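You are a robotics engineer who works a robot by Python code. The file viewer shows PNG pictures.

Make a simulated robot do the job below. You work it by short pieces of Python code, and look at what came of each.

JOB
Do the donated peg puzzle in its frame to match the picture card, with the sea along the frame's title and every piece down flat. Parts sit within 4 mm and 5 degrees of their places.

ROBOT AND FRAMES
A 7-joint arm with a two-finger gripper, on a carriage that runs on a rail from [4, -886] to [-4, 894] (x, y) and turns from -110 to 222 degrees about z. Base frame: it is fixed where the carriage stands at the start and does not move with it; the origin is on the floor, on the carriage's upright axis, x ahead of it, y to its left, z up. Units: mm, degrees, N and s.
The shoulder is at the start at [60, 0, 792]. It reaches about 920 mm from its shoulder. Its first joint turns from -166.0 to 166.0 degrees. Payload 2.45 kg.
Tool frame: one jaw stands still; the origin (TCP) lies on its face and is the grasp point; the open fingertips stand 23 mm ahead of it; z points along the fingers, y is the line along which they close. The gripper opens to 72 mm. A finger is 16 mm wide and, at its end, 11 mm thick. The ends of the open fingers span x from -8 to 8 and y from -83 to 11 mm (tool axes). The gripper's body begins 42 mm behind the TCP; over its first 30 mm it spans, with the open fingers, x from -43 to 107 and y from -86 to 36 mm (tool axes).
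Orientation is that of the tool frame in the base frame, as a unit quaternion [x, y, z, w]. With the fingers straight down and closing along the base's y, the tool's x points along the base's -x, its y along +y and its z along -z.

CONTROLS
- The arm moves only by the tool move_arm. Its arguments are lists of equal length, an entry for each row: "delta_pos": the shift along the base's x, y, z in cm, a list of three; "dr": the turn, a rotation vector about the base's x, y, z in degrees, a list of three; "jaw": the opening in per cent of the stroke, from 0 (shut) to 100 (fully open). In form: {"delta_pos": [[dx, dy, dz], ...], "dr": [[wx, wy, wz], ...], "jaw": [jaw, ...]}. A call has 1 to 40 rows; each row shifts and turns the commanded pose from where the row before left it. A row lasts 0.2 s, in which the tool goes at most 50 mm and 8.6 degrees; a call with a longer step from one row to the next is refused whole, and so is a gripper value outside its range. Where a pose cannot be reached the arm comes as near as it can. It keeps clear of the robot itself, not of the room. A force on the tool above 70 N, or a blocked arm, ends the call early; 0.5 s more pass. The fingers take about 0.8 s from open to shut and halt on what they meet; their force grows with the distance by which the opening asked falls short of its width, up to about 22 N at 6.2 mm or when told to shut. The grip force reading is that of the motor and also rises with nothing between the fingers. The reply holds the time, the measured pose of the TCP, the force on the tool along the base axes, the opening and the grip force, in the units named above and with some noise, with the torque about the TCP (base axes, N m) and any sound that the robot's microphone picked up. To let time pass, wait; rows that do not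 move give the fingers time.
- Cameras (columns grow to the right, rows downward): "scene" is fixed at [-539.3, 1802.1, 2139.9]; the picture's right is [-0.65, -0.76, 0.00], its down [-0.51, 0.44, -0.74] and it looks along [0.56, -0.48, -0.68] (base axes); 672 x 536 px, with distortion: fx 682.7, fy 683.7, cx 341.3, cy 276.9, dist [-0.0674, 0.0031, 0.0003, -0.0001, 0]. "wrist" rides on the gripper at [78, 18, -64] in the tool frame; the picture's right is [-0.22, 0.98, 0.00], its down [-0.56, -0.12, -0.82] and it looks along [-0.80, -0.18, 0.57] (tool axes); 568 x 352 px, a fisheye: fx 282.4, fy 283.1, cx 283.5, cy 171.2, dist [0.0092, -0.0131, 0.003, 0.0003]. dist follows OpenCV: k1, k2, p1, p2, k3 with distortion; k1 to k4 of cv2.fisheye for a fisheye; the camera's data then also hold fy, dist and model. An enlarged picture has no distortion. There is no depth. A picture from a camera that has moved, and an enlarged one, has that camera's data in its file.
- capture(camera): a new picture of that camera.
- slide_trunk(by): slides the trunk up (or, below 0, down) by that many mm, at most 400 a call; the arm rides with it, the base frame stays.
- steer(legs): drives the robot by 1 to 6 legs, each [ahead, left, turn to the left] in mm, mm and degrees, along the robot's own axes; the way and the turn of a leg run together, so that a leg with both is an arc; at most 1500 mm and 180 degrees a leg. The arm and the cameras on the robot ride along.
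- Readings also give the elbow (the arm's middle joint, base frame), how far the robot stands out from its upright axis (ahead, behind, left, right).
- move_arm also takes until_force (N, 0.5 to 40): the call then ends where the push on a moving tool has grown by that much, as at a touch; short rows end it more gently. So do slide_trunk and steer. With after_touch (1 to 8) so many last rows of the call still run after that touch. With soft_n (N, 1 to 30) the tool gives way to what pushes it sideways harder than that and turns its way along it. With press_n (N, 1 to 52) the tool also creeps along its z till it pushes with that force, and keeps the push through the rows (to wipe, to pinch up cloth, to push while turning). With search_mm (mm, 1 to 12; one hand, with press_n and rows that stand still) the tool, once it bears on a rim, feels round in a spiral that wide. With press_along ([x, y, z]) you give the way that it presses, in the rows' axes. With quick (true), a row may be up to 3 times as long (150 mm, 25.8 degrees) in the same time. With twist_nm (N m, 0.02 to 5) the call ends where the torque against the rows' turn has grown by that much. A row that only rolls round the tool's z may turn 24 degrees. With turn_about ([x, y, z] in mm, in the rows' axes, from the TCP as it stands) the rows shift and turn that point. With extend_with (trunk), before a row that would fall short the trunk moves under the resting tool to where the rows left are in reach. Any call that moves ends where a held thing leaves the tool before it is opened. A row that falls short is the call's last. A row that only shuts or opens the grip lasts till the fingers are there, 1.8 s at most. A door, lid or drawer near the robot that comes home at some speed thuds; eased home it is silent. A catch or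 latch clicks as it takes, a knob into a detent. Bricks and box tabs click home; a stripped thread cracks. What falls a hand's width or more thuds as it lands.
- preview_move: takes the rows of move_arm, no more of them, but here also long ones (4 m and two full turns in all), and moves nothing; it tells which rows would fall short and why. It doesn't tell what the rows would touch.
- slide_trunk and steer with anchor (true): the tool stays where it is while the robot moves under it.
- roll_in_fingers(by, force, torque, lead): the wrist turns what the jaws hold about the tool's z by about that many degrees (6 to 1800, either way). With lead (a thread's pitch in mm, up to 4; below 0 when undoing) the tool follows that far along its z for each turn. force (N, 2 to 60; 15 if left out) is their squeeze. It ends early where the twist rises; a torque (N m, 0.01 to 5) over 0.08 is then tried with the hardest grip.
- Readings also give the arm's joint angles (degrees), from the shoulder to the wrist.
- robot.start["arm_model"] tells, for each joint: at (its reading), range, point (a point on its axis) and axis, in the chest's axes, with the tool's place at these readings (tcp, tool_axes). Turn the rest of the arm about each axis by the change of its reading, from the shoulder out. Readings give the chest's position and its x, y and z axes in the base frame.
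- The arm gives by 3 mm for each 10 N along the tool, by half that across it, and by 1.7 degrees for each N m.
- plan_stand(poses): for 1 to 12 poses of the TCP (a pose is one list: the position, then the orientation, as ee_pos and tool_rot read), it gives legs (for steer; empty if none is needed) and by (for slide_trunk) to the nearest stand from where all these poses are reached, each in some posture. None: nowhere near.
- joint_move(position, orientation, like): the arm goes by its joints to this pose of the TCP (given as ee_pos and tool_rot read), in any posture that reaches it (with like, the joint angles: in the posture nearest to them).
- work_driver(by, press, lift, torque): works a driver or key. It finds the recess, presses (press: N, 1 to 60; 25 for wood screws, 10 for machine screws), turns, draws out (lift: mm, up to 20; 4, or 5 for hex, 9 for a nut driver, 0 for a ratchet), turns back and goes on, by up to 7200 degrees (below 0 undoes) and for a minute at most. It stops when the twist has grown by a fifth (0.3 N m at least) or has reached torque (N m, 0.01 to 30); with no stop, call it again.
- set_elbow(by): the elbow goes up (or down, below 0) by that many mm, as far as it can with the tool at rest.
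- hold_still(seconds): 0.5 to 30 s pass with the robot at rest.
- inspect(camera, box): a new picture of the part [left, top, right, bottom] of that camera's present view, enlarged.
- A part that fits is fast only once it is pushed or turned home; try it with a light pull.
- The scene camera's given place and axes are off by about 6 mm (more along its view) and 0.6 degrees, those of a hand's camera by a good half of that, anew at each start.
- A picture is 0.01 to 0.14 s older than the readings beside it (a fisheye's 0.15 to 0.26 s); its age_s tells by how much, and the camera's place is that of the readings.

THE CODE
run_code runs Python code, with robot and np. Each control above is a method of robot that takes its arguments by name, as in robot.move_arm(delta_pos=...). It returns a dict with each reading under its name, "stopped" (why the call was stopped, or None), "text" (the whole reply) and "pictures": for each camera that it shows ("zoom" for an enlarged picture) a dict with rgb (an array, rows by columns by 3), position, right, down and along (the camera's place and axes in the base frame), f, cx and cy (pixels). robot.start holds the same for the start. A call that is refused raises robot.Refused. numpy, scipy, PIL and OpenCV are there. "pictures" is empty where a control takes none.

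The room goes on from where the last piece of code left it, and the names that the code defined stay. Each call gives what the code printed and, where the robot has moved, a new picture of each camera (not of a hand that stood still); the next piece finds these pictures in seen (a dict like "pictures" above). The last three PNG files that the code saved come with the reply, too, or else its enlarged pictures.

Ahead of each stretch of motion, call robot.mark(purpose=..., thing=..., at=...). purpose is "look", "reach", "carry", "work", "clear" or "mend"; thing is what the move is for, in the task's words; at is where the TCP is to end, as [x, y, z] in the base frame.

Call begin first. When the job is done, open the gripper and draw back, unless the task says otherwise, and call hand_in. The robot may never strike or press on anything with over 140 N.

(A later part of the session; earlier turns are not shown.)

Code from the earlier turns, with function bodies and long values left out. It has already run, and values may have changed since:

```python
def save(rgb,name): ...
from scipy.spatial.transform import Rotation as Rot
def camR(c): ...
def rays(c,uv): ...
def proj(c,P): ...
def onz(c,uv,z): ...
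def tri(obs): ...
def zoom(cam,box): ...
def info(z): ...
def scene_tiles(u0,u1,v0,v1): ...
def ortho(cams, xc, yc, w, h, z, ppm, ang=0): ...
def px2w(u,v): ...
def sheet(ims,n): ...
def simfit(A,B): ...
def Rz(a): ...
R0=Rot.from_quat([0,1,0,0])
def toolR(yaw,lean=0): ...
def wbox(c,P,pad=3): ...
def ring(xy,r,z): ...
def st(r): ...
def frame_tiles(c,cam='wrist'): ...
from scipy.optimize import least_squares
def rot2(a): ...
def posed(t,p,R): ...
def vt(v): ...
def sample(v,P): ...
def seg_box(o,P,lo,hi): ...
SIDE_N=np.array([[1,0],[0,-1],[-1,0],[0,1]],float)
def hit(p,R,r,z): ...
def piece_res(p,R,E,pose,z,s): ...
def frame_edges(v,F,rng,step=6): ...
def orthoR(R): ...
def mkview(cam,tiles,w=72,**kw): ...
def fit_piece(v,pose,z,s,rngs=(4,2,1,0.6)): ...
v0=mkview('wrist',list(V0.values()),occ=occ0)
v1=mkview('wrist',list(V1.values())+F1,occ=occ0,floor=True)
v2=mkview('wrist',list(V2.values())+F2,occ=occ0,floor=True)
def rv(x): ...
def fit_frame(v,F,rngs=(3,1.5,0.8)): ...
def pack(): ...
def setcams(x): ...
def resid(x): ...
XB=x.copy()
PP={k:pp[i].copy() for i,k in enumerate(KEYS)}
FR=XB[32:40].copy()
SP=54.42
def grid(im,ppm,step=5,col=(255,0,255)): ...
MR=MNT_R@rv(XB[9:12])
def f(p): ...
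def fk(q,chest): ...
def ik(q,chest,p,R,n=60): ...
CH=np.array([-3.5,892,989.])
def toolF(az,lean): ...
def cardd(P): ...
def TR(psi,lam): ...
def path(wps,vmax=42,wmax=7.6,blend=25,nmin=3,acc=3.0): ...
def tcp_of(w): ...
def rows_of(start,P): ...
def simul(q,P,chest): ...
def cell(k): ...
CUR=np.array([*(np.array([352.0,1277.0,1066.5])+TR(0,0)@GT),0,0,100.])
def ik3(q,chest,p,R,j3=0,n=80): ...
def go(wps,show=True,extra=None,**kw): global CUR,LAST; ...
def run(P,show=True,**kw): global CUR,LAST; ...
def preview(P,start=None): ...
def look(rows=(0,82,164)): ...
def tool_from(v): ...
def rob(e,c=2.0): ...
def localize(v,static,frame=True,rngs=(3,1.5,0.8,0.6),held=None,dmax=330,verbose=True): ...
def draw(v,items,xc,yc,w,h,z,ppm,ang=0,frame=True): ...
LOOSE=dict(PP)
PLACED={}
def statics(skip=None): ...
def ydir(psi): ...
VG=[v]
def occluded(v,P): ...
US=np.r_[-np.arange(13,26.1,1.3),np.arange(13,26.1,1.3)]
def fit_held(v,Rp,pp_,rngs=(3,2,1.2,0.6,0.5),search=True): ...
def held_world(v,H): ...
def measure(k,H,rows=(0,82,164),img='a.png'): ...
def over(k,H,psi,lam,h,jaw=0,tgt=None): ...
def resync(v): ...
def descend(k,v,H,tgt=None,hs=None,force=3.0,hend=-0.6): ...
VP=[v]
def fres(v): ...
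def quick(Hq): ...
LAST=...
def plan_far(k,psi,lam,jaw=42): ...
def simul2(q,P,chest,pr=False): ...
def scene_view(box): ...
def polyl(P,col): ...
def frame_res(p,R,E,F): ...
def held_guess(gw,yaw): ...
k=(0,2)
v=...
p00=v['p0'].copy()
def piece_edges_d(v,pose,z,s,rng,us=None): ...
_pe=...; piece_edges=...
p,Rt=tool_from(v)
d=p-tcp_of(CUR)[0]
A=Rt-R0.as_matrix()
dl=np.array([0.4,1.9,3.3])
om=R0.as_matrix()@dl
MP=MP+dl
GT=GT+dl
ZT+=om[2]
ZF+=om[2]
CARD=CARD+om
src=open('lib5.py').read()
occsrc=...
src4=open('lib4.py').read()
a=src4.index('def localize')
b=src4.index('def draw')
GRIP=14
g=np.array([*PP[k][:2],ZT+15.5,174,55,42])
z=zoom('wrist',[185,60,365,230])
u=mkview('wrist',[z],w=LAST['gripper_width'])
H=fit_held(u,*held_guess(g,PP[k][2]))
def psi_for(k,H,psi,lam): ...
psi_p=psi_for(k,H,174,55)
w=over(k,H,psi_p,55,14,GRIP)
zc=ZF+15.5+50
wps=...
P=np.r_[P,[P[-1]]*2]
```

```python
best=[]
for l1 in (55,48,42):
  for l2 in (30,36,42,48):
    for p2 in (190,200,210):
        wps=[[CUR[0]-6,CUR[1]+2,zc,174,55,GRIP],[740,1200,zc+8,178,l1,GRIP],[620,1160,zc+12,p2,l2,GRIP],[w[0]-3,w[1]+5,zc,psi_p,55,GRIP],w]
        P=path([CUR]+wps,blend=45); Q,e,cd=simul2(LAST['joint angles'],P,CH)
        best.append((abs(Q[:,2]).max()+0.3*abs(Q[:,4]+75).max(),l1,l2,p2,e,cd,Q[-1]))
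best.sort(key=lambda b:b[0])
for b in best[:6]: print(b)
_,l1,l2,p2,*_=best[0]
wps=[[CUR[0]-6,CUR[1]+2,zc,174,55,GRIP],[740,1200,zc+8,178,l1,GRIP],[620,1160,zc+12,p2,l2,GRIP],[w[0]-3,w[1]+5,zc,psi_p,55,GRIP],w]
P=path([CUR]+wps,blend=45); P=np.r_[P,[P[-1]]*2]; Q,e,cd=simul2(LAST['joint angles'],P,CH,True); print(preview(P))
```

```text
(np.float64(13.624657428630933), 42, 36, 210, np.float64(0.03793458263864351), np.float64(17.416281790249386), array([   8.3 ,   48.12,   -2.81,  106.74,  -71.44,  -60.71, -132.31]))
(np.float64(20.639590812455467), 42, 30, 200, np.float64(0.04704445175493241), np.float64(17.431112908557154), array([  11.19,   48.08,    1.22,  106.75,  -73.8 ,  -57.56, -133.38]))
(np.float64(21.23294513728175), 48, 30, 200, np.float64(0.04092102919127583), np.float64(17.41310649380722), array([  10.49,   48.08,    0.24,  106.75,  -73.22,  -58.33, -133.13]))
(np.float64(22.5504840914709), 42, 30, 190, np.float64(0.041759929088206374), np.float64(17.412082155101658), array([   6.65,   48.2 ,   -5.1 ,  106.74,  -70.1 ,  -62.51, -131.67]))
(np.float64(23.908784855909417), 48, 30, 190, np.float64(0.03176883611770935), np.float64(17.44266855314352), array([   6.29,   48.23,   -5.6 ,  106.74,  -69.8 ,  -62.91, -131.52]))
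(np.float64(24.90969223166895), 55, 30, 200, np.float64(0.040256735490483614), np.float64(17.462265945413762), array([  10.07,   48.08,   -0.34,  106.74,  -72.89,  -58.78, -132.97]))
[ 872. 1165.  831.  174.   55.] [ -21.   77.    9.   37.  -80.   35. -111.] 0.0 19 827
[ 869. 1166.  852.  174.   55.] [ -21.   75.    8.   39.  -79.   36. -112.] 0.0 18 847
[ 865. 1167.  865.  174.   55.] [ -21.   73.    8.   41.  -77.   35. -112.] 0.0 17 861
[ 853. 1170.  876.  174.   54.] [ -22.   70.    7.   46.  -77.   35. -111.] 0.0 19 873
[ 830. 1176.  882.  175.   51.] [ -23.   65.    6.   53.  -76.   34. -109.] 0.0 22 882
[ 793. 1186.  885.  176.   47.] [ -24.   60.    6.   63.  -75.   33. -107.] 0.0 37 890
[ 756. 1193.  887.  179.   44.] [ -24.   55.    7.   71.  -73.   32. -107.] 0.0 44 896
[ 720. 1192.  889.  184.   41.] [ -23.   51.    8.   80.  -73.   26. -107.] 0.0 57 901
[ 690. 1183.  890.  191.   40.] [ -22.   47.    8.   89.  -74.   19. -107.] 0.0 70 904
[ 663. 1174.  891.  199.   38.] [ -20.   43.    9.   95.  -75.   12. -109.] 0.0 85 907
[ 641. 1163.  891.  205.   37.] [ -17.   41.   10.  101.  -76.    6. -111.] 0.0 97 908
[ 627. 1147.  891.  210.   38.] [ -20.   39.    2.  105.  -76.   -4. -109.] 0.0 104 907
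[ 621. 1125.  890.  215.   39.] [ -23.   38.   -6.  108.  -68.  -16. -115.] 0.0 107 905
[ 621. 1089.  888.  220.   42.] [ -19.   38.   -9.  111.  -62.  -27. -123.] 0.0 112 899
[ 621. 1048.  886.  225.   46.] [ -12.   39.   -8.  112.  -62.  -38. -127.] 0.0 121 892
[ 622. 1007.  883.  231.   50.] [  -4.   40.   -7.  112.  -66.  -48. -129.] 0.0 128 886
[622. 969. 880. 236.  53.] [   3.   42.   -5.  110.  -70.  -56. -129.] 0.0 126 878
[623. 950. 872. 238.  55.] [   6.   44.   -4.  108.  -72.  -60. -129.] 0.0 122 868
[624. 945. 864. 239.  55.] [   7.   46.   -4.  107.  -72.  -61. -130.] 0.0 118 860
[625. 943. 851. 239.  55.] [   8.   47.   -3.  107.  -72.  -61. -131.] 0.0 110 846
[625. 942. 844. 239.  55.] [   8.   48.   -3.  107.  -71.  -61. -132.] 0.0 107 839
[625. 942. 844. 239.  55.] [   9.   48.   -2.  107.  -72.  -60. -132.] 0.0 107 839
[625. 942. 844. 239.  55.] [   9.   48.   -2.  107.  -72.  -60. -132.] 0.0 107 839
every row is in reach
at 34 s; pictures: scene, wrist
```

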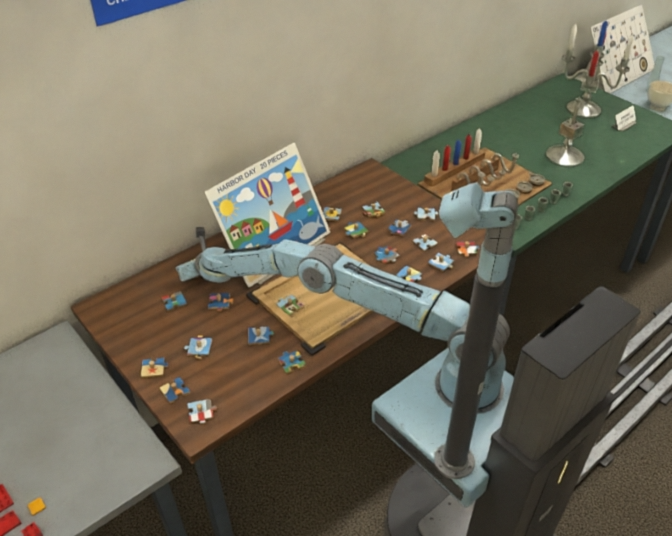

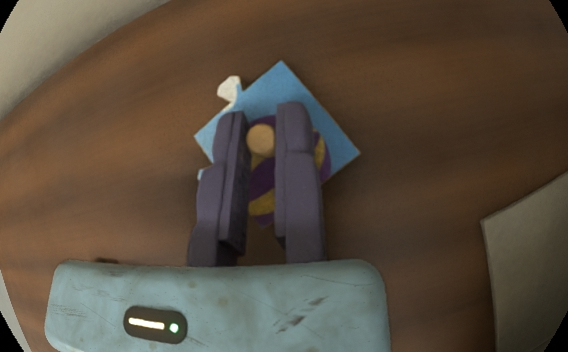

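```python
robot.mark(purpose='carry',thing='balloon piece',at=tcp_of(over(k,H,psi_p,55,0))[0].tolist())
r=run(P)
v,H=measure(k,H); VP.append(v); fres(v)
```

```text
t 38.7 rows 23 err [ 2.29  1.08 -0.05] [-0.18 -0.3  -0.05] F [-0.9, -0.5, -0.1] w 12.2 6.5 q [45.9, 63.9, 54.2, 106.8, -140.3, -13.5, -111.3] ch 990.3 []
held: n [22, 11, 6, 20] good 59 mad 0.005 dx [-0.19  0.15  0.23 -0.08  0.12  0.13] sd [0.07 0.03 0.07 0.22 0.22 0.06]
loc [ 0.01  0.57 -0.26 -0.01  0.04 -0.01] sd [0.17 0.18 0.26 0.06 0.04 0.03] frame n 162 mad 0.06 {(3, 2): 80, (3, 4): 73, (1, 0): 82}
vision-cmd [0.83 1.28 0.19] [-0.21 -0.24 -0.01]
held top [626.17 942.44 828.46] yaw 0.33 tilt [-0.46 -0.46] | in tool [-12.64  -5.56  20.73] | off cell [1.1  1.19 0.12] h 13.86
    (1, 0) off cell [-1.27 -0.4   0.83] was [-0.61 -0.92  0.87] 82
[(0, 'B', 11, -0.24), (0, 'L', 33, 0.11), (1, 'T', 36, 0.0), (1, 'B', 9, -0.23), (1, 'L', 37, -0.06), (2, 'B', 11, -0.25), (2, 'L', 25, -0.03)]
at 39 s; pictures: scene, wrist, a.png
```

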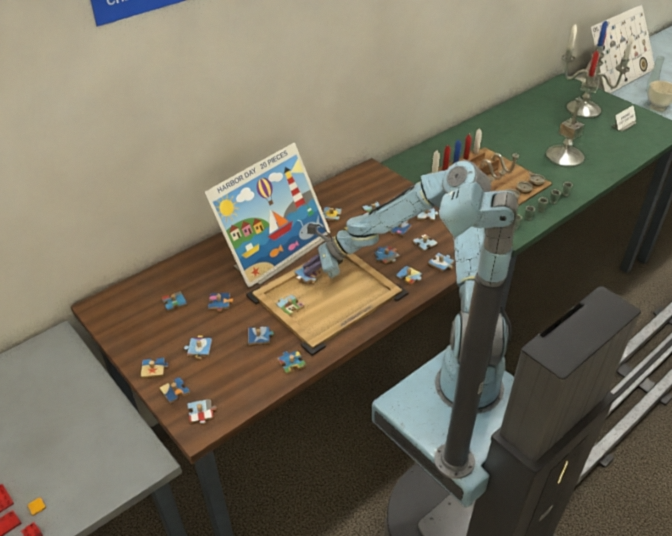

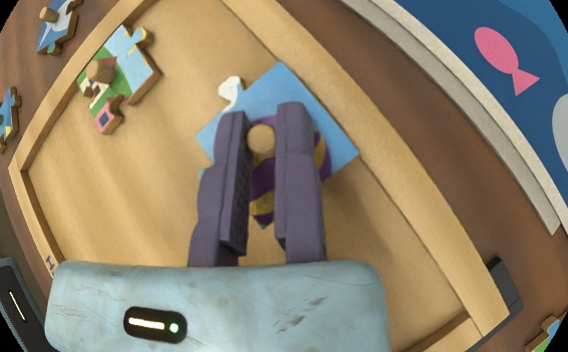

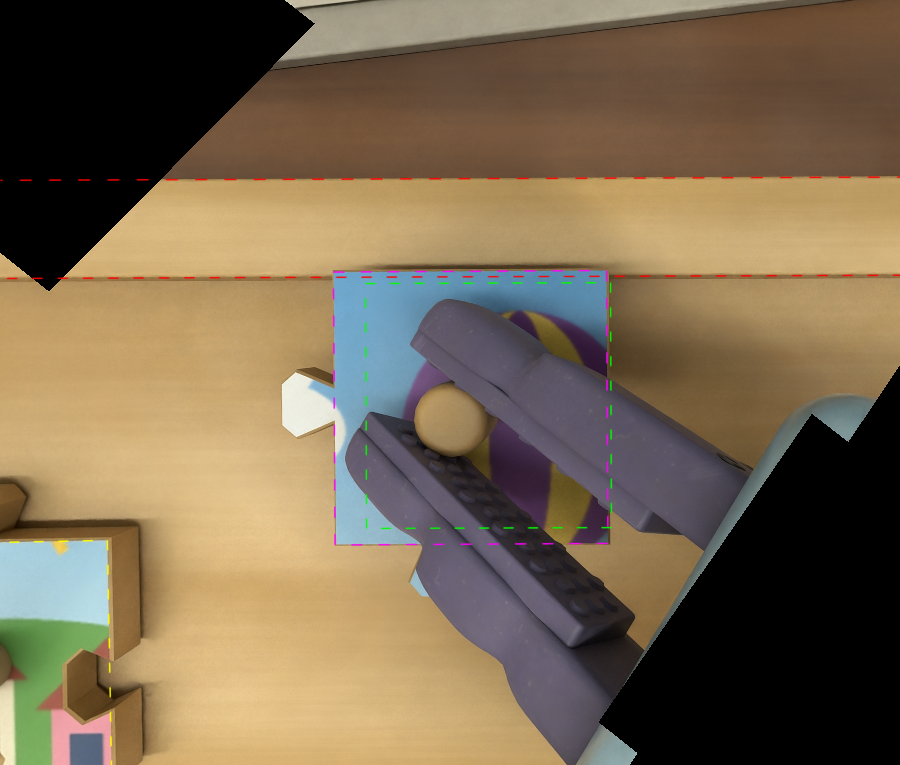

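```python
for u in VP[:4]+VG[:1]+[v0,v1,v2]:
    if not u.get('sh'): u['p']=u['p']+om; u['p0']=u['p0']+om; u['sh']=True
VP[3]['ps']={q:p+[om[0],om[1],0] for q,p in VP[3]['ps'].items()}
def frame_res(p,R,E,F):
    X=hit(p,R,E[:,:3],F[3]-F[7]*(E[:,6]==2)); q=(X[:,:2]-F[:2])@rot2(F[2])
    h=np.where(E[:,3]!=0,F[4]/2,F[5]/2)+F[6]*(E[:,6]==1)+F[8]*(E[:,6]==2)
    return ((q*E[:,3:5]).sum(1)-h)
FR=np.r_[FR[:8],0.0]
def BA(views,far=(v1,v2),show=True,freeS=False):
    allv=list(views)+list(far); ks=sorted({q for u in allv for q in u['E']})
    inframe=lambda u,q: (id(u) not in map(id,far)) and q in u.get('pl',PLACED)
    ids=sorted({(q,inframe(u,q)) for u in allv for q in u['E']})
    base=np.array([PLACED[q] if f else PP[q] for q,f in ids])
    def un(x):
        F=FR.copy(); F[4:9]+=x[:5]; return F,ZF+x[5],ZT+x[6],base+x[7:7+3*len(ids)].reshape(-1,3),x[7+3*len(ids):].reshape(-1,6)
    def f(x,det=False):
        F,zf,zt,ps,cs=un(x); o=[]; pr=[]
        for u,c in zip(allv,cs):
            p=u['p']+c[:3]; R=rv(c[3:])@u['R']
            e=frame_res(p,R,u['EF'],F); o.append(e/u['EF'][:,5])
            if det:
                E=u['EF']; print([(kd,'TRBL'[i],round(float(np.median(e[m])),2)) for kd in range(3) for i,n in enumerate(SIDE_N) for m in [(E[:,6]==kd)&(E[:,3]==n[0])&(E[:,4]==n[1])] if m.sum()>4],c)
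            for q,E in u['E'].items():
                fl=inframe(u,q); o.append(piece_res(p,R,E,ps[ids.index((q,fl))],zf if fl else zt,SP)/E[:,5])
            pr.append(c/[2,2,2,.2,.2,.2])
        return np.concatenate([0.5*rob(np.concatenate(o)),x[:7]/[.3,.3,.5,.5,.5,1,1],x[7:7+3*len(ids)]/2]+pr)
    sol=least_squares(f,np.zeros(7+3*len(ids)+6*len(allv)),x_scale='jac'); F,zf,zt,ps,cs=un(sol.x); sd=np.sqrt(np.diag(np.linalg.inv(sol.jac.T@sol.jac)))
    if show: f(sol.x,True); print('F',F,'ZF',zf,'ZT',zt,'sd',sd[:7]); print({q:ps[i]-cell(q) for i,(q,fl) in enumerate(ids) if fl})
    return F,zf,zt,dict(zip(ids,ps))
F_,zf_,zt_,ps_=BA([VP[3],VP[4]]); print(FR,ZF,ZT)
```

```text
[(0, 'T', -0.26), (0, 'R', 0.14), (1, 'T', 0.13), (1, 'R', 0.51), (1, 'L', -0.06), (2, 'T', -0.0), (2, 'R', -0.04)] [-0.4   0.13  0.15  0.01 -0.03 -0.01]
[(0, 'B', -0.13), (0, 'L', 0.06), (1, 'T', 0.01), (1, 'B', 0.05), (1, 'L', 0.08), (2, 'B', -0.28), (2, 'L', 0.02)] [-0.09 -0.15  0.08  0.04 -0.02  0.  ]
[(0, 'T', -0.07), (0, 'R', 0.05), (0, 'L', 0.12), (1, 'T', 0.12), (1, 'R', -0.08), (1, 'B', 0.01), (1, 'L', -0.07), (2, 'T', 0.06), (2, 'R', -0.0), (2, 'L', -0.02)] [-0.11 -0.12  0.5   0.01  0.04  0.  ]
[(0, 'T', -0.14), (0, 'R', -0.02), (1, 'T', 0.05), (1, 'R', 0.14), (1, 'B', 0.0), (1, 'L', 0.03), (2, 'T', 0.02), (2, 'R', -0.0)] [-0.11  0.45  0.18 -0.01  0.01 -0.02]
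F [541.07 940.95   0.2  814.64 225.3  281.43  21.89   9.26   0.16] ZF 815.0750517487861 ZT 809.0778154348438 sd [0.12 0.13 0.04 0.08 0.08 0.07 0.06]
{(1, 0): array([-1.15, -0.74,  0.85])}
[541.07 940.95   0.2  814.64 225.26 281.23  21.8    9.04   0.  ] 814.5974688571586 808.9955232080846
at 39 s; pictures: none, as the robot has not moved
```

```python
FR=F_.copy(); ZF=zf_; ZT=zt_; PLACED[(1,0)]=ps_[((1,0),True)].copy()
for q in LOOSE:
    if (q,False) in ps_ and q in ((3,2),(3,4)): LOOSE[q]=ps_[(q,False)].copy(); PP[q]=LOOSE[q].copy()
lib6=r'''
from scipy.optimize import minimize
NB=[(-1,0),(0,1),(1,0),(0,-1)]  # T,R,B,L as SIDE_N
def clear(k,d,PL):
    out=[]
    def disp(o,r): return o[:2]+np.radians(o[2])*np.array([-r[1],r[0]])
    for n,dk in zip(SIDE_N,NB):
        q=(k[0]+dk[0],k[1]+dk[1]); t=np.array([-n[1],n[0]])
        wall=not(0<=q[0]<4 and 0<=q[1]<5)
        if wall:
            for u in (-27.5,27.5): out.append(1.05-disp(d,n*28+t*u)@n)
        elif q in PL:
            o=PL[q]-cell(q)
            for u in (-27.5,27.5): out.append(0.8+(disp(o,-n*28+t*u)-disp(d,n*28+t*u))@n)
            rel=disp(o,-n*28)-disp(d,n*28)
            for s_ in (-1,1): out.append(0.9+0.91*s_*(rel@t)-0.4*(rel@n))
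    return np.array(out)
def best_spot(k,PL):
    f=lambda d: np.exp(-clear(k,d,PL)/0.25).sum()+0.12*(d[0]**2+d[1]**2)+0.06*d[2]**2
    d=minimize(f,np.zeros(3),method='Nelder-Mead',options=dict(xatol=1e-3,fatol=1e-6,initial_simplex=np.r_[np.zeros((1,3)),0.5*np.eye(3)])).x
    c=clear(k,d,PL); print('aim off cell',d,'least clearance',round(c.min(),2) if len(c) else None); return cell(k)+d
def descend(k,v,H,tgt=None,force=6.0,hend=0.0,hs=None):
    c,a,t,R=held_world(v,H); tgt=cell(k) if tgt is None else tgt
    resync(v); dpsi=(tgt[2]-a+180)%360-180
    off=np.r_[rot2(dpsi)@(CUR[:2]-c[:2]),CUR[2]-c[2]]; h0=c[2]-ZF
    if hs is None: hs=[h for h in (12.3,11.3,10.3) if h<h0]+[9.0,7.2,4.6,2.0,0.5,hend,hend]
    P=[[*(np.r_[tgt[:2],ZF+h]+off),CUR[3]+dpsi,CUR[4],CUR[5]] for h in hs]
    return run(P,until_force=force)
def adopt(v):
    for q in v['ps']:
        if q in PLACED:
            wgt=np.clip(1-(v['psd'][q]/np.array([.3,.3,.4]))**2,0,1)
            PLACED[q]=PLACED[q]+wgt*(v['ps'][q]-PLACED[q])
'''
open('lib6.py','w').write(lib6); exec(lib6)
def hb(v):
    c,a,t,R=held_world(v,H); return (c[0],c[1],a,c[2])
localize(v,statics(k),held=hb); c,a,t,R=held_world(v,H); print(np.r_[c[:2],a]-cell(k),c[2]-ZF,t)
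tgt=best_spot(k,PLACED)
r=descend(k,v,H,tgt)
v,H=measure(k,H); VP.append(v)
```

```text
loc [-0.3   0.44  0.21 -0.04 -0.01 -0.04] sd [0.17 0.17 0.25 0.06 0.04 0.03] frame n 161 mad 0.04 {(3, 2): 80, (3, 4): 73, (1, 0): 82}
[0.93 0.99 0.1 ] 13.82663565776943 [-0.5  -0.51]
aim off cell [-0.21  0.   -0.  ] least clearance 1.26
t 40.9 rows 10 err [ 1.58  1.   -0.92] [ 0.04 -0.17  0.05] F [0.3, 0.7, 2.1] w 12.2 6.9 q [46.1, 65.8, 54.2, 106.7, -140.9, -12.4, -112.8] ch 990.3 []
held: n [9, 11, 6, 20] good 46 mad 0.006 dx [ 0.01 -0.04 -0.02  0.13  0.29 -0.  ] sd [0.09 0.04 0.07 0.24 0.24 0.07]
loc [-0.56 -0.88 -0.07 -0.12  0.04 -0.02] sd [0.17 0.17 0.25 0.06 0.04 0.04] frame n 162 mad 0.07 {(3, 2): 75, (3, 4): 73, (1, 0): 80}
vision-cmd [ 0.17 -0.12  0.05] [-0.2  -0.24  0.01]
held top [625.   941.13 815.1 ] yaw 0.25 tilt [-0.32 -0.16] | in tool [-12.63  -5.6   20.72] | off cell [-0.07 -0.12  0.04] h 0.02
    (1, 0) off cell [-1.28 -0.74  0.82] was [-1.15 -0.74  0.85] 80
at 41 s; pictures: scene, wrist, a.png
```

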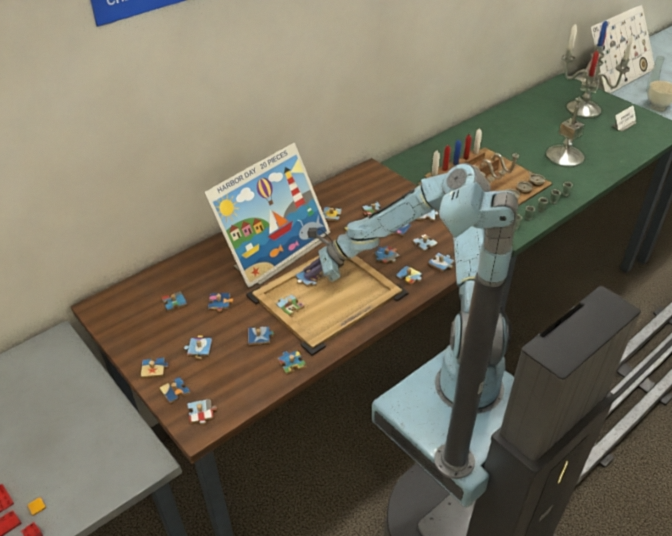

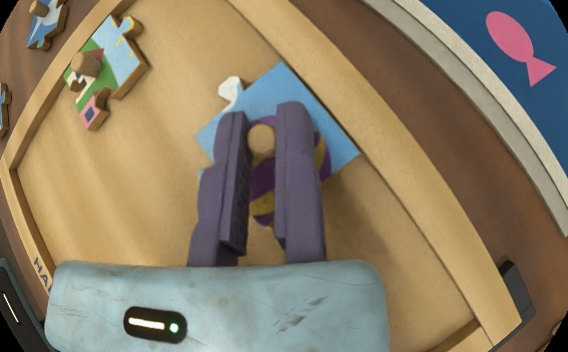

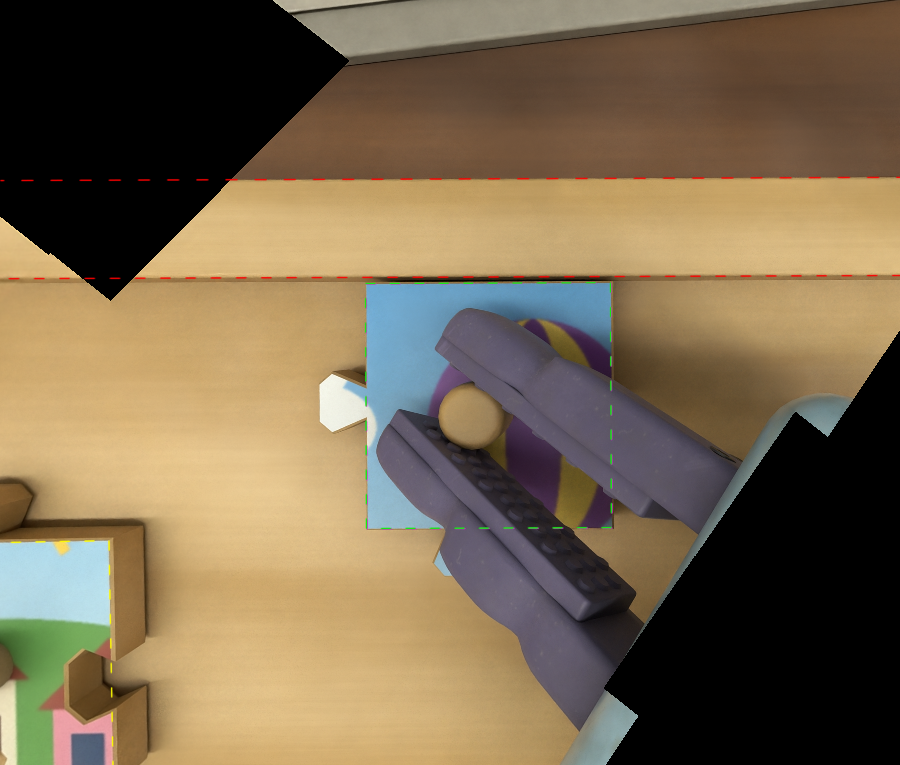

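```python
lib7=r'''
OPEN=40
def leave(k,v,H):
    """records the seated piece and gives the rows that let go and rise"""
    c,a,t,R=held_world(v,H); adopt(v); resync(v)
    y=ydir(CUR[3]); PLACED[k]=np.r_[c[:2]-0.25*y[:2],a]
    s=CUR.copy(); s[5]=34
    return s,[s+[*(2.0*y+[0,0,3]),0,0,0],s+[*(2.5*y+[0,0,48]),0,0,0]]
def gpose(k,psi,lam,pos=None):
    g=np.array([*(LOOSE[k] if pos is None else pos)[:2],ZT+(15.0 if abs(lam)<30 else 15.5),psi,lam,OPEN]); g[:3]+=2.3*ydir(psi); return g
def reach_rows(s,ups,via,g,blend=40):
    pre=g+[0,0,20,0,0,0]
    P=path([s]+ups+via+[g+[0,0,58,0,0,0],pre],blend=blend)
    return np.r_[[s],P,[P[-1]]]
def aim(k,show=True):
    p,R=tcp_of(CUR); cw=posed(robot.start['pictures']['wrist'],p+R@MP,R@MR)
    b=wbox(cw,ring(LOOSE[k],44,ZT)); z=zoom('wrist',b); u=mkview('wrist',[z],w=LAST['gripper_width'])
    Hh=fit_held(u,R.T@Rz(LOOSE[k][2]).as_matrix(),R.T@(np.r_[LOOSE[k][:2],ZT]-p))
    d=np.r_[LOOSE[k][:2],ZT]-(p+R@Hh[1]); Rp=R@Hh[0]; yaw=np.degrees(np.arctan2(Rp[1,0],Rp[0,0]))
    print('hand is off by',d,'yaw',round(yaw,2),round(LOOSE[k][2],2)); CUR[:3]+=d; LOOSE[k][2]=yaw
    u['p']=tcp_of(CUR)[0]+R@MP; u['R']=R@MR
    if show: save(draw(u,[(LOOSE[k],ZT,(255,0,255))],*LOOSE[k][:2],90,90,ZT,4,frame=False),'a.png')
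    return d
def grasp(k):
    g=gpose(k,CUR[3],CUR[4])
    r=go([g+[0,0,11,0,0,0],g],vmax=9,blend=4,acc=2.0,extra=[[*g[:5],GRIP]])
    H=held_guess(g,LOOSE[k][2])
    assert r['stopped'] is None and 11.3<r['gripper_width']<13, 'grip amiss'
    del LOOSE[k]; return H
def carry_rows(k,H,via=(),blend=40):
    psi=psi_for(k,H,CUR[3],CUR[4]); w=over(k,H,psi,CUR[4],14.5,GRIP); zc=w[2]+36
    P=path([CUR,[*CUR[:2],zc,*CUR[3:]]]+list(via)+[[*w[:2],zc,*w[3:]],w],blend=min(blend,25))
    return np.r_[P,[P[-1]]*2],w
def safe_run(P,**kw):
    t=preview(P)
    assert t.startswith('every row is in reach'),t
    return run(P,**kw)
'''
open('lib7.py','w').write(lib7); exec(lib7)
s,ups=leave(k,v,H)
k=(2,4); g=gpose(k,195,41)
P=reach_rows(s,ups,[[625,1150,895,210,38,OPEN]],g)
Q,e,cd=simul2(LAST['joint angles'],P,CH,True); print(preview(P))
```

```text
[625. 942. 831. 239.  55.] [  46.   65.   54.  107. -139.  -13. -114.] 0.0 101 826
[626. 941. 833. 239.  55.] [  45.   64.   53.  106. -136.  -14. -115.] 0.0 101 829
[627. 941. 849. 239.  55.] [  45.   62.   52.  106. -133.  -16. -115.] 0.0 108 845
[627. 942. 865. 239.  55.] [  44.   59.   51.  107. -130.  -18. -116.] 0.0 115 860
[627. 952. 875. 237.  54.] [  43.   57.   51.  108. -126.  -16. -117.] 0.0 120 871
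[627. 974. 881. 234.  52.] [  41.   55.   52.  110. -121.  -10. -120.] 0.0 124 880
[ 626. 1013.  884.  229.   49.] [  38.   56.   58.  112. -119.    6. -123.] 0.0 124 887
[ 626. 1055.  888.  223.   46.] [  32.   56.   59.  112. -122.   18. -118.] 0.0 117 894
[ 626. 1097.  891.  217.   42.] [  22.   52.   55.  110. -119.   23. -111.] 0.0 109 902
[ 627. 1130.  893.  213.   40.] [  13.   48.   48.  107. -112.   23. -108.] 0.0 105 907
[ 637. 1153.  894.  210.   39.] [   5.   46.   40.  103. -103.   22. -109.] 0.0 101 909
[ 655. 1173.  893.  207.   39.] [  -2.   47.   35.   97.  -95.   21. -113.] 0.0 94 908
[ 688. 1198.  891.  205.   39.] [  -7.   50.   31.   88.  -85.   24. -120.] 0.0 89 905
[ 721. 1223.  888.  202.   40.] [ -11.   55.   29.   77.  -78.   28. -128.] 0.0 84 902
[ 754. 1249.  886.  199.   40.] [ -15.   61.   28.   64.  -72.   33. -137.] 0.0 89 899
[ 782. 1270.  882.  196.   41.] [ -19.   67.   27.   50.  -67.   39. -145.] 0.0 101 895
[ 794. 1280.  874.  195.   41.] [ -22.   70.   25.   42.  -63.   41. -150.] 0.0 109 887
[ 798. 1283.  866.  195.   41.] [ -23.   72.   22.   40.  -59.   41. -151.] 0.0 110 878
[ 798. 1283.  852.  195.   41.] [ -24.   73.   20.   40.  -57.   39. -151.] 0.0 110 864
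[ 798. 1283.  845.  195.   41.] [ -24.   73.   18.   40.  -54.   38. -151.] 0.0 109 857
[ 798. 1283.  845.  195.   41.] [ -25.   73.   16.   40.  -52.   37. -151.] 0.0 109 857
every row is in reach
at 41 s; pictures: scene, wrist
```

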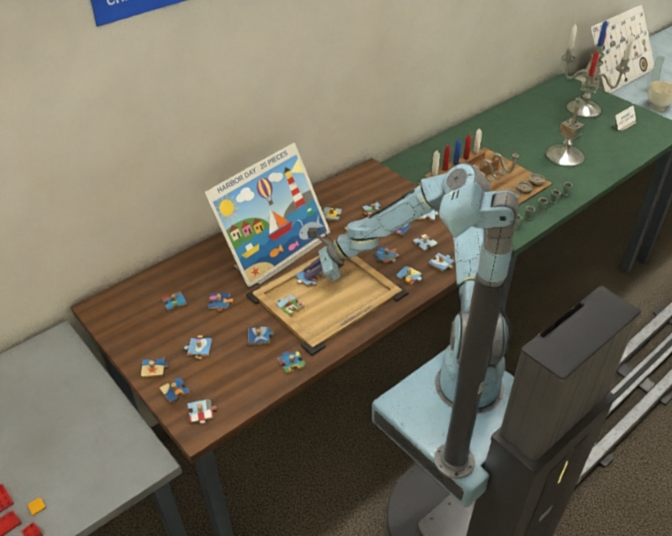

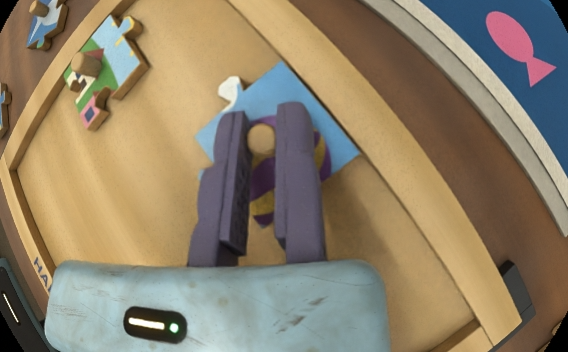

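```python
NAME={(0,0):'sun piece',(0,1):'left cloud piece',(0,2):'balloon piece',(0,3):'right cloud piece',(0,4):'lighthouse lamp piece',
(1,0):'white-house piece',(1,1):'roofs piece',(1,2):'sail tops piece',(1,3):'plain sky piece',(1,4):'lighthouse stripes piece',
(2,0):'yellow boat piece',(2,1):'shore piece',(2,2):'sailboat piece',(2,3):'spout piece',(2,4):'buoy piece',
(3,0):'starfish piece',(3,1):'orange fish piece',(3,2):'pink fish piece',(3,3):'whale head piece',(3,4):'whale tail piece'}
def release_and_reach(kp,k,P,g):
    t=preview(P); assert t.startswith('every row is in reach'),t
    robot.mark(purpose='clear',thing=NAME[kp],at=tcp_of(CUR)[0].tolist())
    r=run(P[:1],show=False); assert r['gripper_width']>20
    robot.mark(purpose='reach',thing=NAME[k],at=tcp_of(g)[0].tolist())
    r=run(P[1:]); assert r['stopped'] is None
    return aim(k)
d=release_and_reach((0,2),k,P,g)
```

```text
t 45.7 rows 20 err [0.07 1.03 0.6 ] [ 0.04  0.04 -0.02] F [0.9, 0.8, 0.6] w 28.2 0.1 q [-18.2, 76.4, 41.1, 39.5, -83.7, 46.8, -145.9] ch 988.2 []
held: n [22, 11, 8, 11] good 52 mad 0.012 dx [-2.81  0.34  1.81 -0.63  0.1   0.15] sd [0.39 0.1  0.4  1.65 0.36 0.1 ]
hand is off by [0.81 0.57 3.21] yaw -12.98 -13.13
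at 46 s; pictures: scene, wrist, a.png
```

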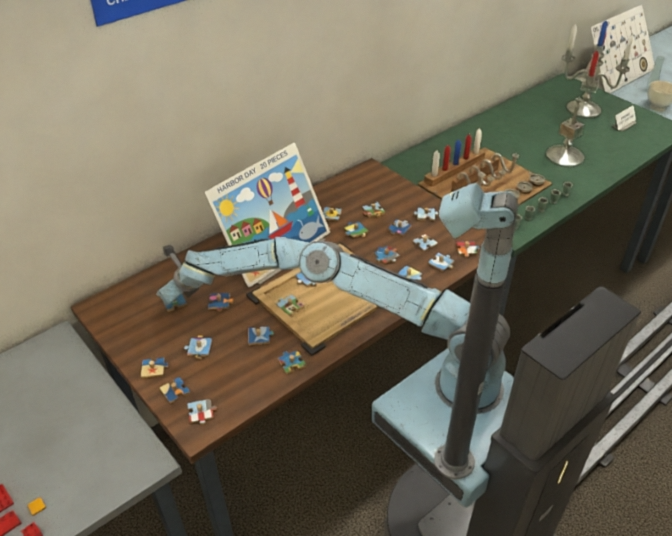

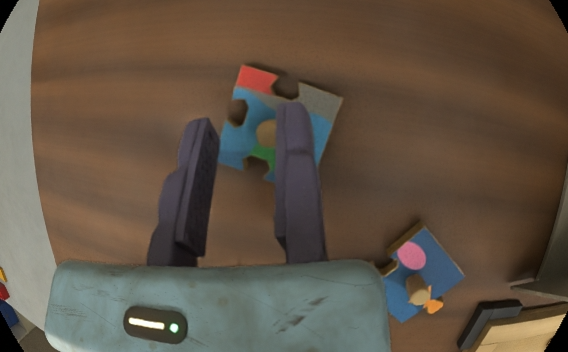

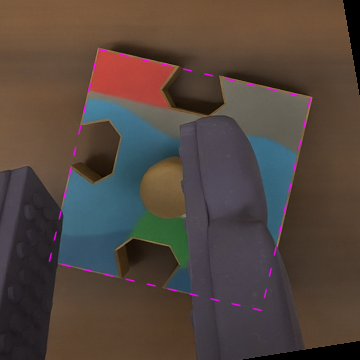

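```python
src=open('lib5.py').read(); a=src.index('def fit_held'); b=src.index('def held_guess')
exec(src[a:b].replace('search=True):','search=True,tsd=2.0):').replace('(0.7 if rg>1.5 else 2.0)','(min(0.7,tsd) if rg>1.5 else tsd)'))
src=open('lib7.py').read(); a=src.index('def reach_rows'); b=src.index('def grasp')
exec(src[a:b].replace('np.r_[[s],P,[P[-1]]]','np.r_[[s],P,[P[-1]]*2]').replace("ZT]-p))","ZT]-p),tsd=0.25)"))
CUR[2]-=1.3
H=grasp(k)
P,w=carry_rows(k,H,via=[[615,1160,885,200,38,GRIP]])
Q,e,cd=simul2(LAST['joint angles'],P,CH); print(len(P),e,cd,Q[-1],abs(Q[:,4]).max())
robot.mark(purpose='carry',thing=NAME[k],at=(tcp_of(w)[0]-[0,0,14.5]).tolist())
r=safe_run(P)
v,H=measure(k,H); VP.append(v); fres(v)
```

```text
t 47.8 rows 6 err [-3.03  1.43 -0.8 ] [-0.11  0.02  0.05] F [-1.8, 0.0, 5.1] w 11.9 7.0 q [-18.2, 77.7, 40.0, 40.3, -84.3, 44.5, -143.3] ch 988.2 []
25 0.0497681936797027 91.95020582392206 [  13.28   35.27   -8.6   132.75  -52.2   -44.42 -148.09] 78.5131197712131
t 52.9 rows 25 err [-0.43  0.92 -2.3 ] [-0.05 -0.18 -0.16] F [0.4, 0.0, 0.4] w 11.9 7.1 q [65.9, 55.5, 60.8, 133.0, -146.7, 21.7, -104.7] ch 989.4 []
held: n [22, 11, 0, 11] good 44 mad 0.008 dx [ 0.56  0.19  0.11 -0.28  0.26 -0.53] sd [0.46 0.15 0.47 1.9  1.15 0.11]
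loc [ 0.35 -0.76 -0.58 -0.08  0.09 -0.01] sd [0.18 0.07 0.06 0.02 0.05 0.02] frame n 265 mad 0.08 {(0, 4): 21, (1, 3): 13, (2, 0): 23, (2, 3): 88, (1, 0): 87, (0, 2): 79}
vision-cmd [-0.68 -0.13 -1.86] [-0.06 -0.06 -0.13]
held top [513.36 828.74 827.99] yaw -0.45 tilt [-0.33  0.2 ] | in tool [-9.21 -5.61 24.11] | off cell [-0.11 -0.11 -0.66] h 12.92
    (1, 0) off cell [-1.41 -0.76  0.92] was [-1.27 -0.74  0.82] 87
    (0, 2) off cell [-0.61  0.18 -0.16] was [-0.28  0.01  0.04] 79
[(0, 'T', 31, -0.08), (0, 'B', 33, 0.04), (0, 'L', 27, -0.07), (1, 'T', 8, -0.1), (1, 'R', 29, -0.02), (1, 'B', 28, 0.04), (1, 'L', 33, 0.39), (2, 'T', 21, 0.13), (2, 'B', 35, -0.08), (2, 'L', 20, -0.07)]
at 53 s; pictures: scene, wrist, a.png
```

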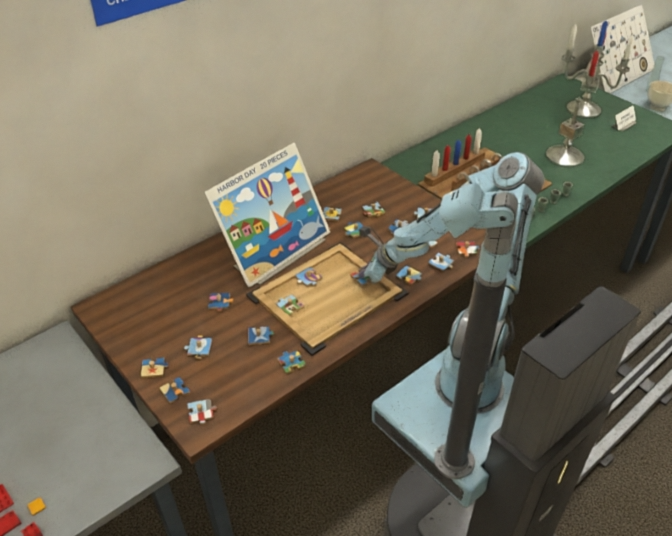

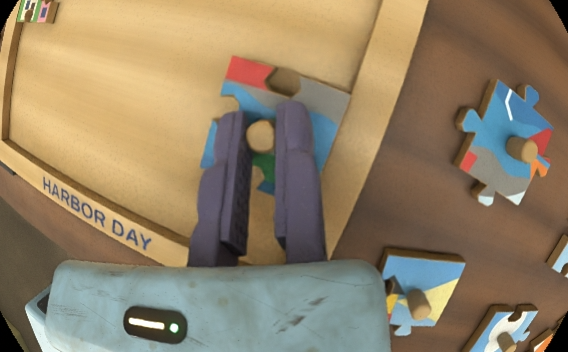

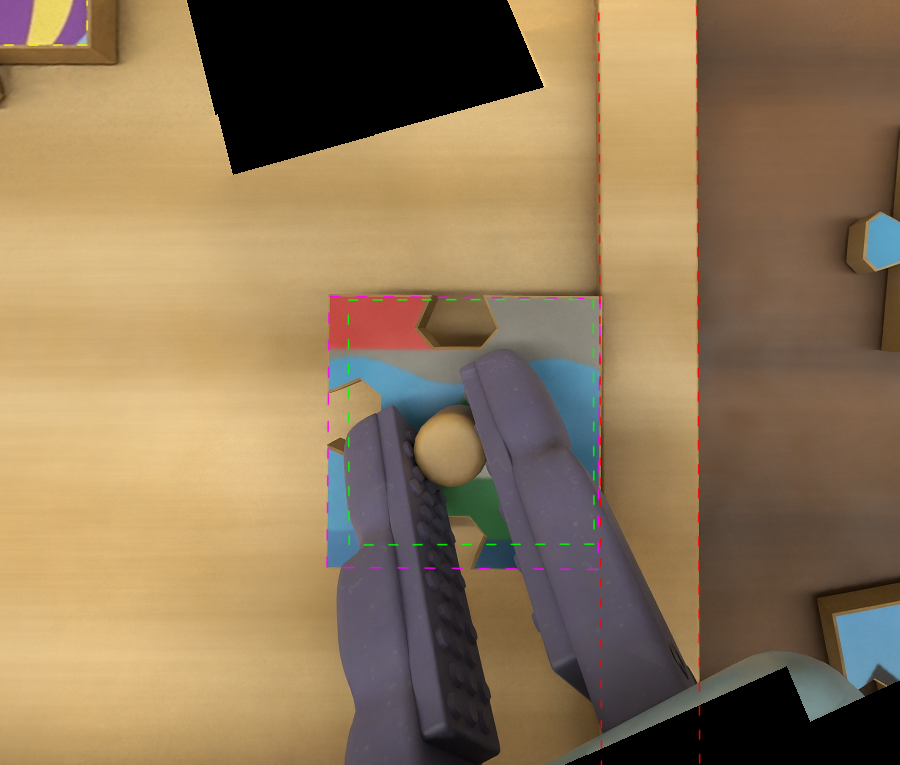

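```python
a=src0=open('lib5.py').read(); exec(src0[src0.index('def measure'):src0.index('def over')].replace('fit_held(v,*H)','fit_held(v,*H,tsd=0.6)'))
H=fit_held(v,*H,tsd=0.5); c,a,t,R=held_world(v,H); print(np.r_[c[:2],a]-cell(k),c[2]-ZF,t)
adopt(v); tgt=best_spot(k,PLACED)
r=descend(k,v,H,tgt)
v,H=measure(k,H); VP.append(v)
```

```text
held: n [22, 11, 0, 11] good 44 mad 0.007 dx [ 0.01 -0.   -0.01 -0.02  0.02 -0.  ] sd [0.17 0.05 0.18 0.5  0.47 0.08]
[-0.11 -0.1  -0.66] 12.931496390442703 [-0.35  0.22]
aim off cell [-0.    0.21  0.  ] least clearance 1.26
t 55.1 rows 10 err [-1.09  0.91 -0.8 ] [ 0.01 -0.1  -0.04] F [-0.4, 0.5, 0.9] w 11.9 6.7 q [66.4, 59.0, 61.4, 132.7, -145.6, 23.8, -109.9] ch 989.1 []
held: n [22, 9, 0, 11] good 42 mad 0.006 dx [ 0.01 -0.01  0.   -0.02  0.01 -0.01] sd [0.19 0.06 0.21 0.6  0.55 0.08]
loc [ 0.29 -0.22  0.38 -0.03  0.09 -0.03] sd [0.2  0.08 0.06 0.02 0.05 0.03] frame n 201 mad 0.07 {(0, 4): 22, (2, 0): 18, (2, 3): 83, (1, 0): 87, (0, 2): 72}
vision-cmd [-0.29 -0.15  0.35] [-0.08 -0.08  0.04]
held top [513.19 828.91 815.42] yaw 0.36 tilt [-0.41  0.21] | in tool [-9.19 -5.61 24.1 ] | off cell [-0.28  0.06  0.16] h 0.34
    (1, 0) off cell [-1.53 -0.78  0.99] was [-1.38 -0.75  0.89] 87
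    (0, 2) off cell [-0.68  0.21 -0.16] was [-0.56  0.15 -0.12] 72
at 55 s; pictures: scene, wrist, a.png
```

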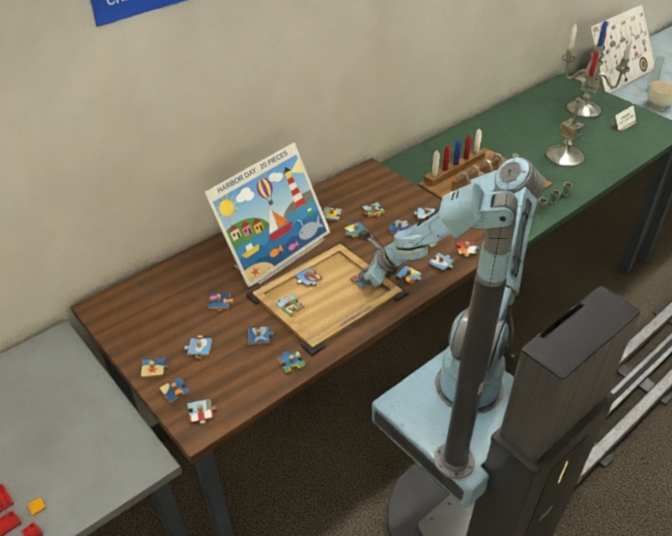

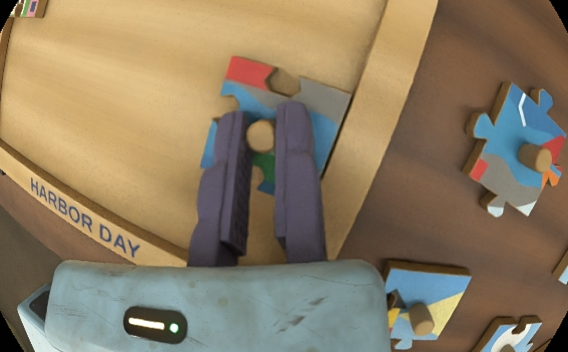

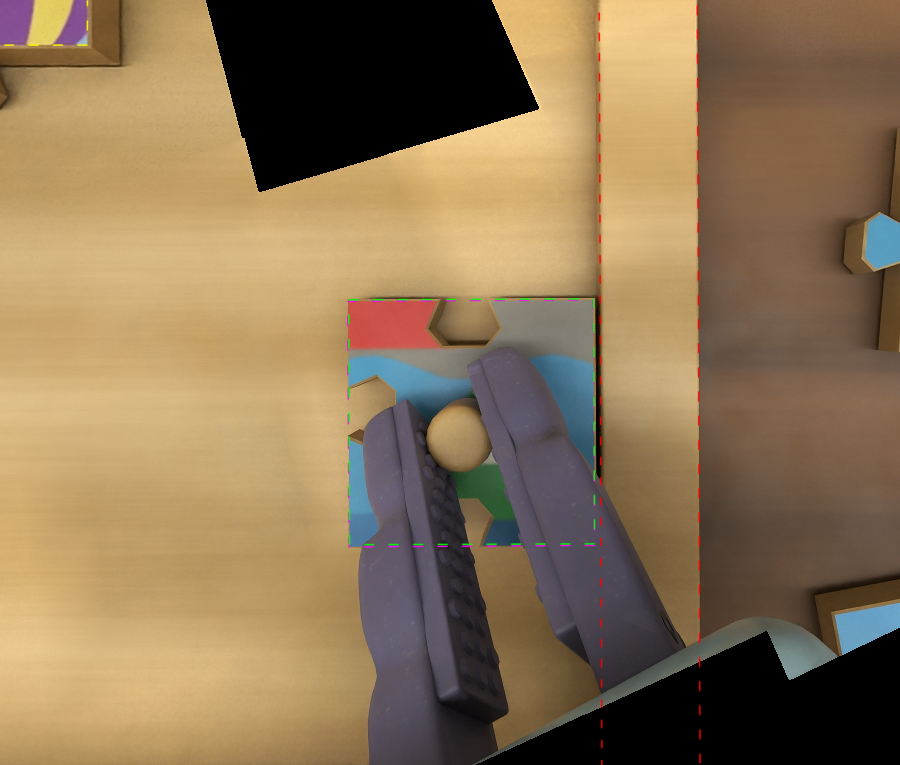

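```python
def adopt(v):
    for q in v['ps']:
        if q in PLACED and np.linalg.norm(PLACED[q][:2]-v['p'][:2])<190:
            wgt=np.clip(1-(v['psd'][q]/np.array([.3,.3,.4]))**2,0,1)
            PLACED[q]=PLACED[q]+wgt*(v['ps'][q]-PLACED[q])
PLACED[(1,0)]=cell((1,0))+[-1.28,-0.75,0.87]
kp=k; s,ups=leave(k,v,H)
k=(2,0); g=gpose(k,98,0)
P=reach_rows(s,ups,[[590,700,890,130,8,OPEN]],g)
Q,e,cd=simul2(LAST['joint angles'],P,CH,True); print(preview(P))
```

```text
[513. 829. 831. 209.  41.] [  66.   58.   60.  133. -148.   22. -106.] 0.0 209 843
[513. 828. 833. 209.  41.] [  65.   56.   59.  132. -150.   21. -102.] 0.0 210 846
[514. 827. 849. 209.  41.] [  65.   52.   58.  132. -150.   17.  -98.] 0.0 218 862
[515. 825. 865. 208.  41.] [  64.   48.   58.  132. -150.   14.  -94.] 0.0 224 878
[520. 817. 874. 203.  39.] [  62.   44.   55.  131. -147.   14.  -89.] 0.0 223 890
[526. 806. 879. 196.  36.] [  56.   39.   49.  130. -142.   12.  -83.] 0.0 218 898
[533. 795. 881. 189.  33.] [  49.   35.   40.  128. -136.   10.  -79.] 0.0 213 904
[540. 783. 883. 182.  30.] [  37.   31.   26.  125. -127.    5.  -76.] 0.0 196 908
[547. 772. 884. 175.  27.] [  19.   29.    4.  122. -118.   -4.  -70.] 0.0 179 912
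[553. 761. 885. 168.  24.] [   3.   31.  -17.  119. -120.  -14.  -54.] 0.0 163 917
[560. 750. 886. 161.  21.] [  -5.   34.  -28.  115. -124.  -21.  -37.] 0.0 149 921
[567. 739. 887. 154.  18.] [  -8.   37.  -34.  111. -129.  -28.  -22.] 0.0 136 925
[574. 727. 888. 147.  15.] [  -9.   39.  -36.  107. -132.  -34.   -9.] 0.0 126 929
[583. 717. 888. 140.  12.] [  -8.   41.  -37.  102. -135.  -41.    4.] 0.0 120 932
[594. 708. 889. 133.  10.] [  -6.   43.  -36.   97. -137.  -47.   17.] 0.0 122 935
[609. 701. 888. 126.   7.] [  -3.   45.  -34.   91. -138.  -53.   29.] 0.0 123 937
[630. 696. 887. 118.   5.] [  -0.   48.  -31.   84. -139.  -60.   41.] 0.0 108 937
[656. 694. 885. 111.   3.] [   3.   51.  -28.   76. -139.  -66.   53.] 0.0 90 937
[681. 691. 882. 104.   1.] [   6.   55.  -24.   67. -138.  -73.   66.] 0.0 61 935
[697. 690. 874.  99.   0.] [   8.   58.  -21.   61. -139.  -76.   74.] 0.0 43 928
[701. 689. 865.  98.   0.] [  10.   59.  -19.   59. -141.  -76.   76.] 0.0 36 920
[701. 689. 851.  98.   0.] [  10.   60.  -16.   60. -144.  -74.   76.] 0.0 31 905
[701. 689. 844.  98.   0.] [  11.   60.  -14.   60. -146.  -72.   77.] 0.0 28 898
[701. 689. 844.  98.   0.] [  12.   60.  -13.   60. -148.  -72.   78.] 0.0 28 898
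[701. 689. 844.  98.   0.] [  13.   60.  -11.   60. -149.  -72.   78.] 0.0 28 898
every row is in reach
at 55 s; pictures: scene, wrist
```

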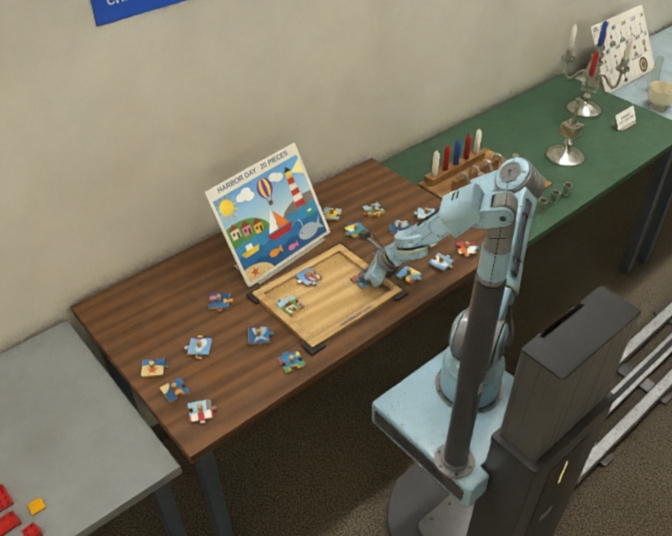

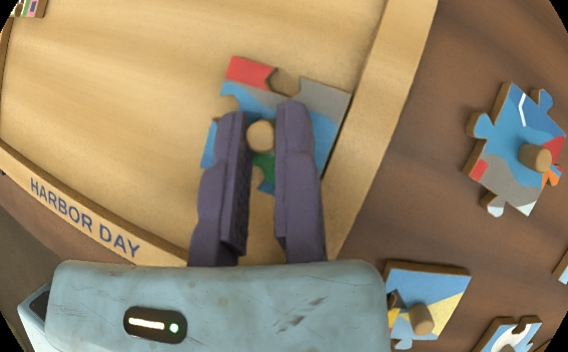

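```python
P=reach_rows(s,ups,[[520,790,895,195,8,OPEN],[590,700,890,135,0,OPEN]],g)
Q,e,cd=simul(LAST['joint angles'],P,CH); print(np.round(Q[::3]),e,cd)
Q,e,cd=simul2(LAST['joint angles'],P,CH); print(np.round(Q[::3]),e,cd)
def future(k,g):
    Hh=held_guess(g,LOOSE[k][2]); psi=psi_for(k,Hh,g[3],g[4]); 
    if psi-g[3]>180: psi-=360
    w=over(k,Hh,psi,g[4],0,GRIP); zc=w[2]+50
    return path([g,[*g[:2],zc,*g[3:]],[*w[:2],zc,*w[3:]],w])
print(len(P),preview(np.r_[P,[g],future(k,g)]))
```

```text
[[  66.   59.   61.  133. -145.   23. -110.]
 [  66.   50.   61.  132. -136.   16. -109.]
 [  15.   27.   -2.  123. -129.  -21.  -73.]
 [  -3.   33.  -26.  111. -140.  -40.  -34.]
 [  -5.   39.  -33.  102. -137.  -51.  -11.]
 [  -4.   45.  -37.   92. -132.  -61.   12.]
 [  -2.   53.  -38.   78. -126.  -72.   39.]
 [   1.   62.  -39.   60. -121.  -81.   67.]
 [   1.   64.  -38.   60. -120.  -79.   67.]] 0.03923396291277139 27.920893409581936
[[  66.   58.   60.  133. -148.   22. -106.]
 [  64.   47.   57.  132. -149.   13.  -94.]
 [  20.   27.    4.  123. -137.  -19.  -67.]
 [   2.   32.  -19.  111. -147.  -38.  -29.]
 [   3.   37.  -21.  102. -149.  -47.   -3.]
 [   7.   42.  -19.   92. -148.  -56.   22.]
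 [   9.   48.  -17.   78. -147.  -66.   50.]
 [  11.   57.  -14.   60. -146.  -75.   77.]
 [  13.   60.  -10.   60. -150.  -72.   79.]] 0.04978748249626845 27.920893409581936
27 would fall short: row 33, 34, 35, 36, 37, 38, 39, 40 (row 33: joint 7 at its end (1 is at the shoulder); short by 25.0 mm and 10.0 degrees; another posture of the arm reaches the last pose; with extend_with the robot looks for a place from which the rows are in reach)
at 55 s; pictures: scene, wrist
```

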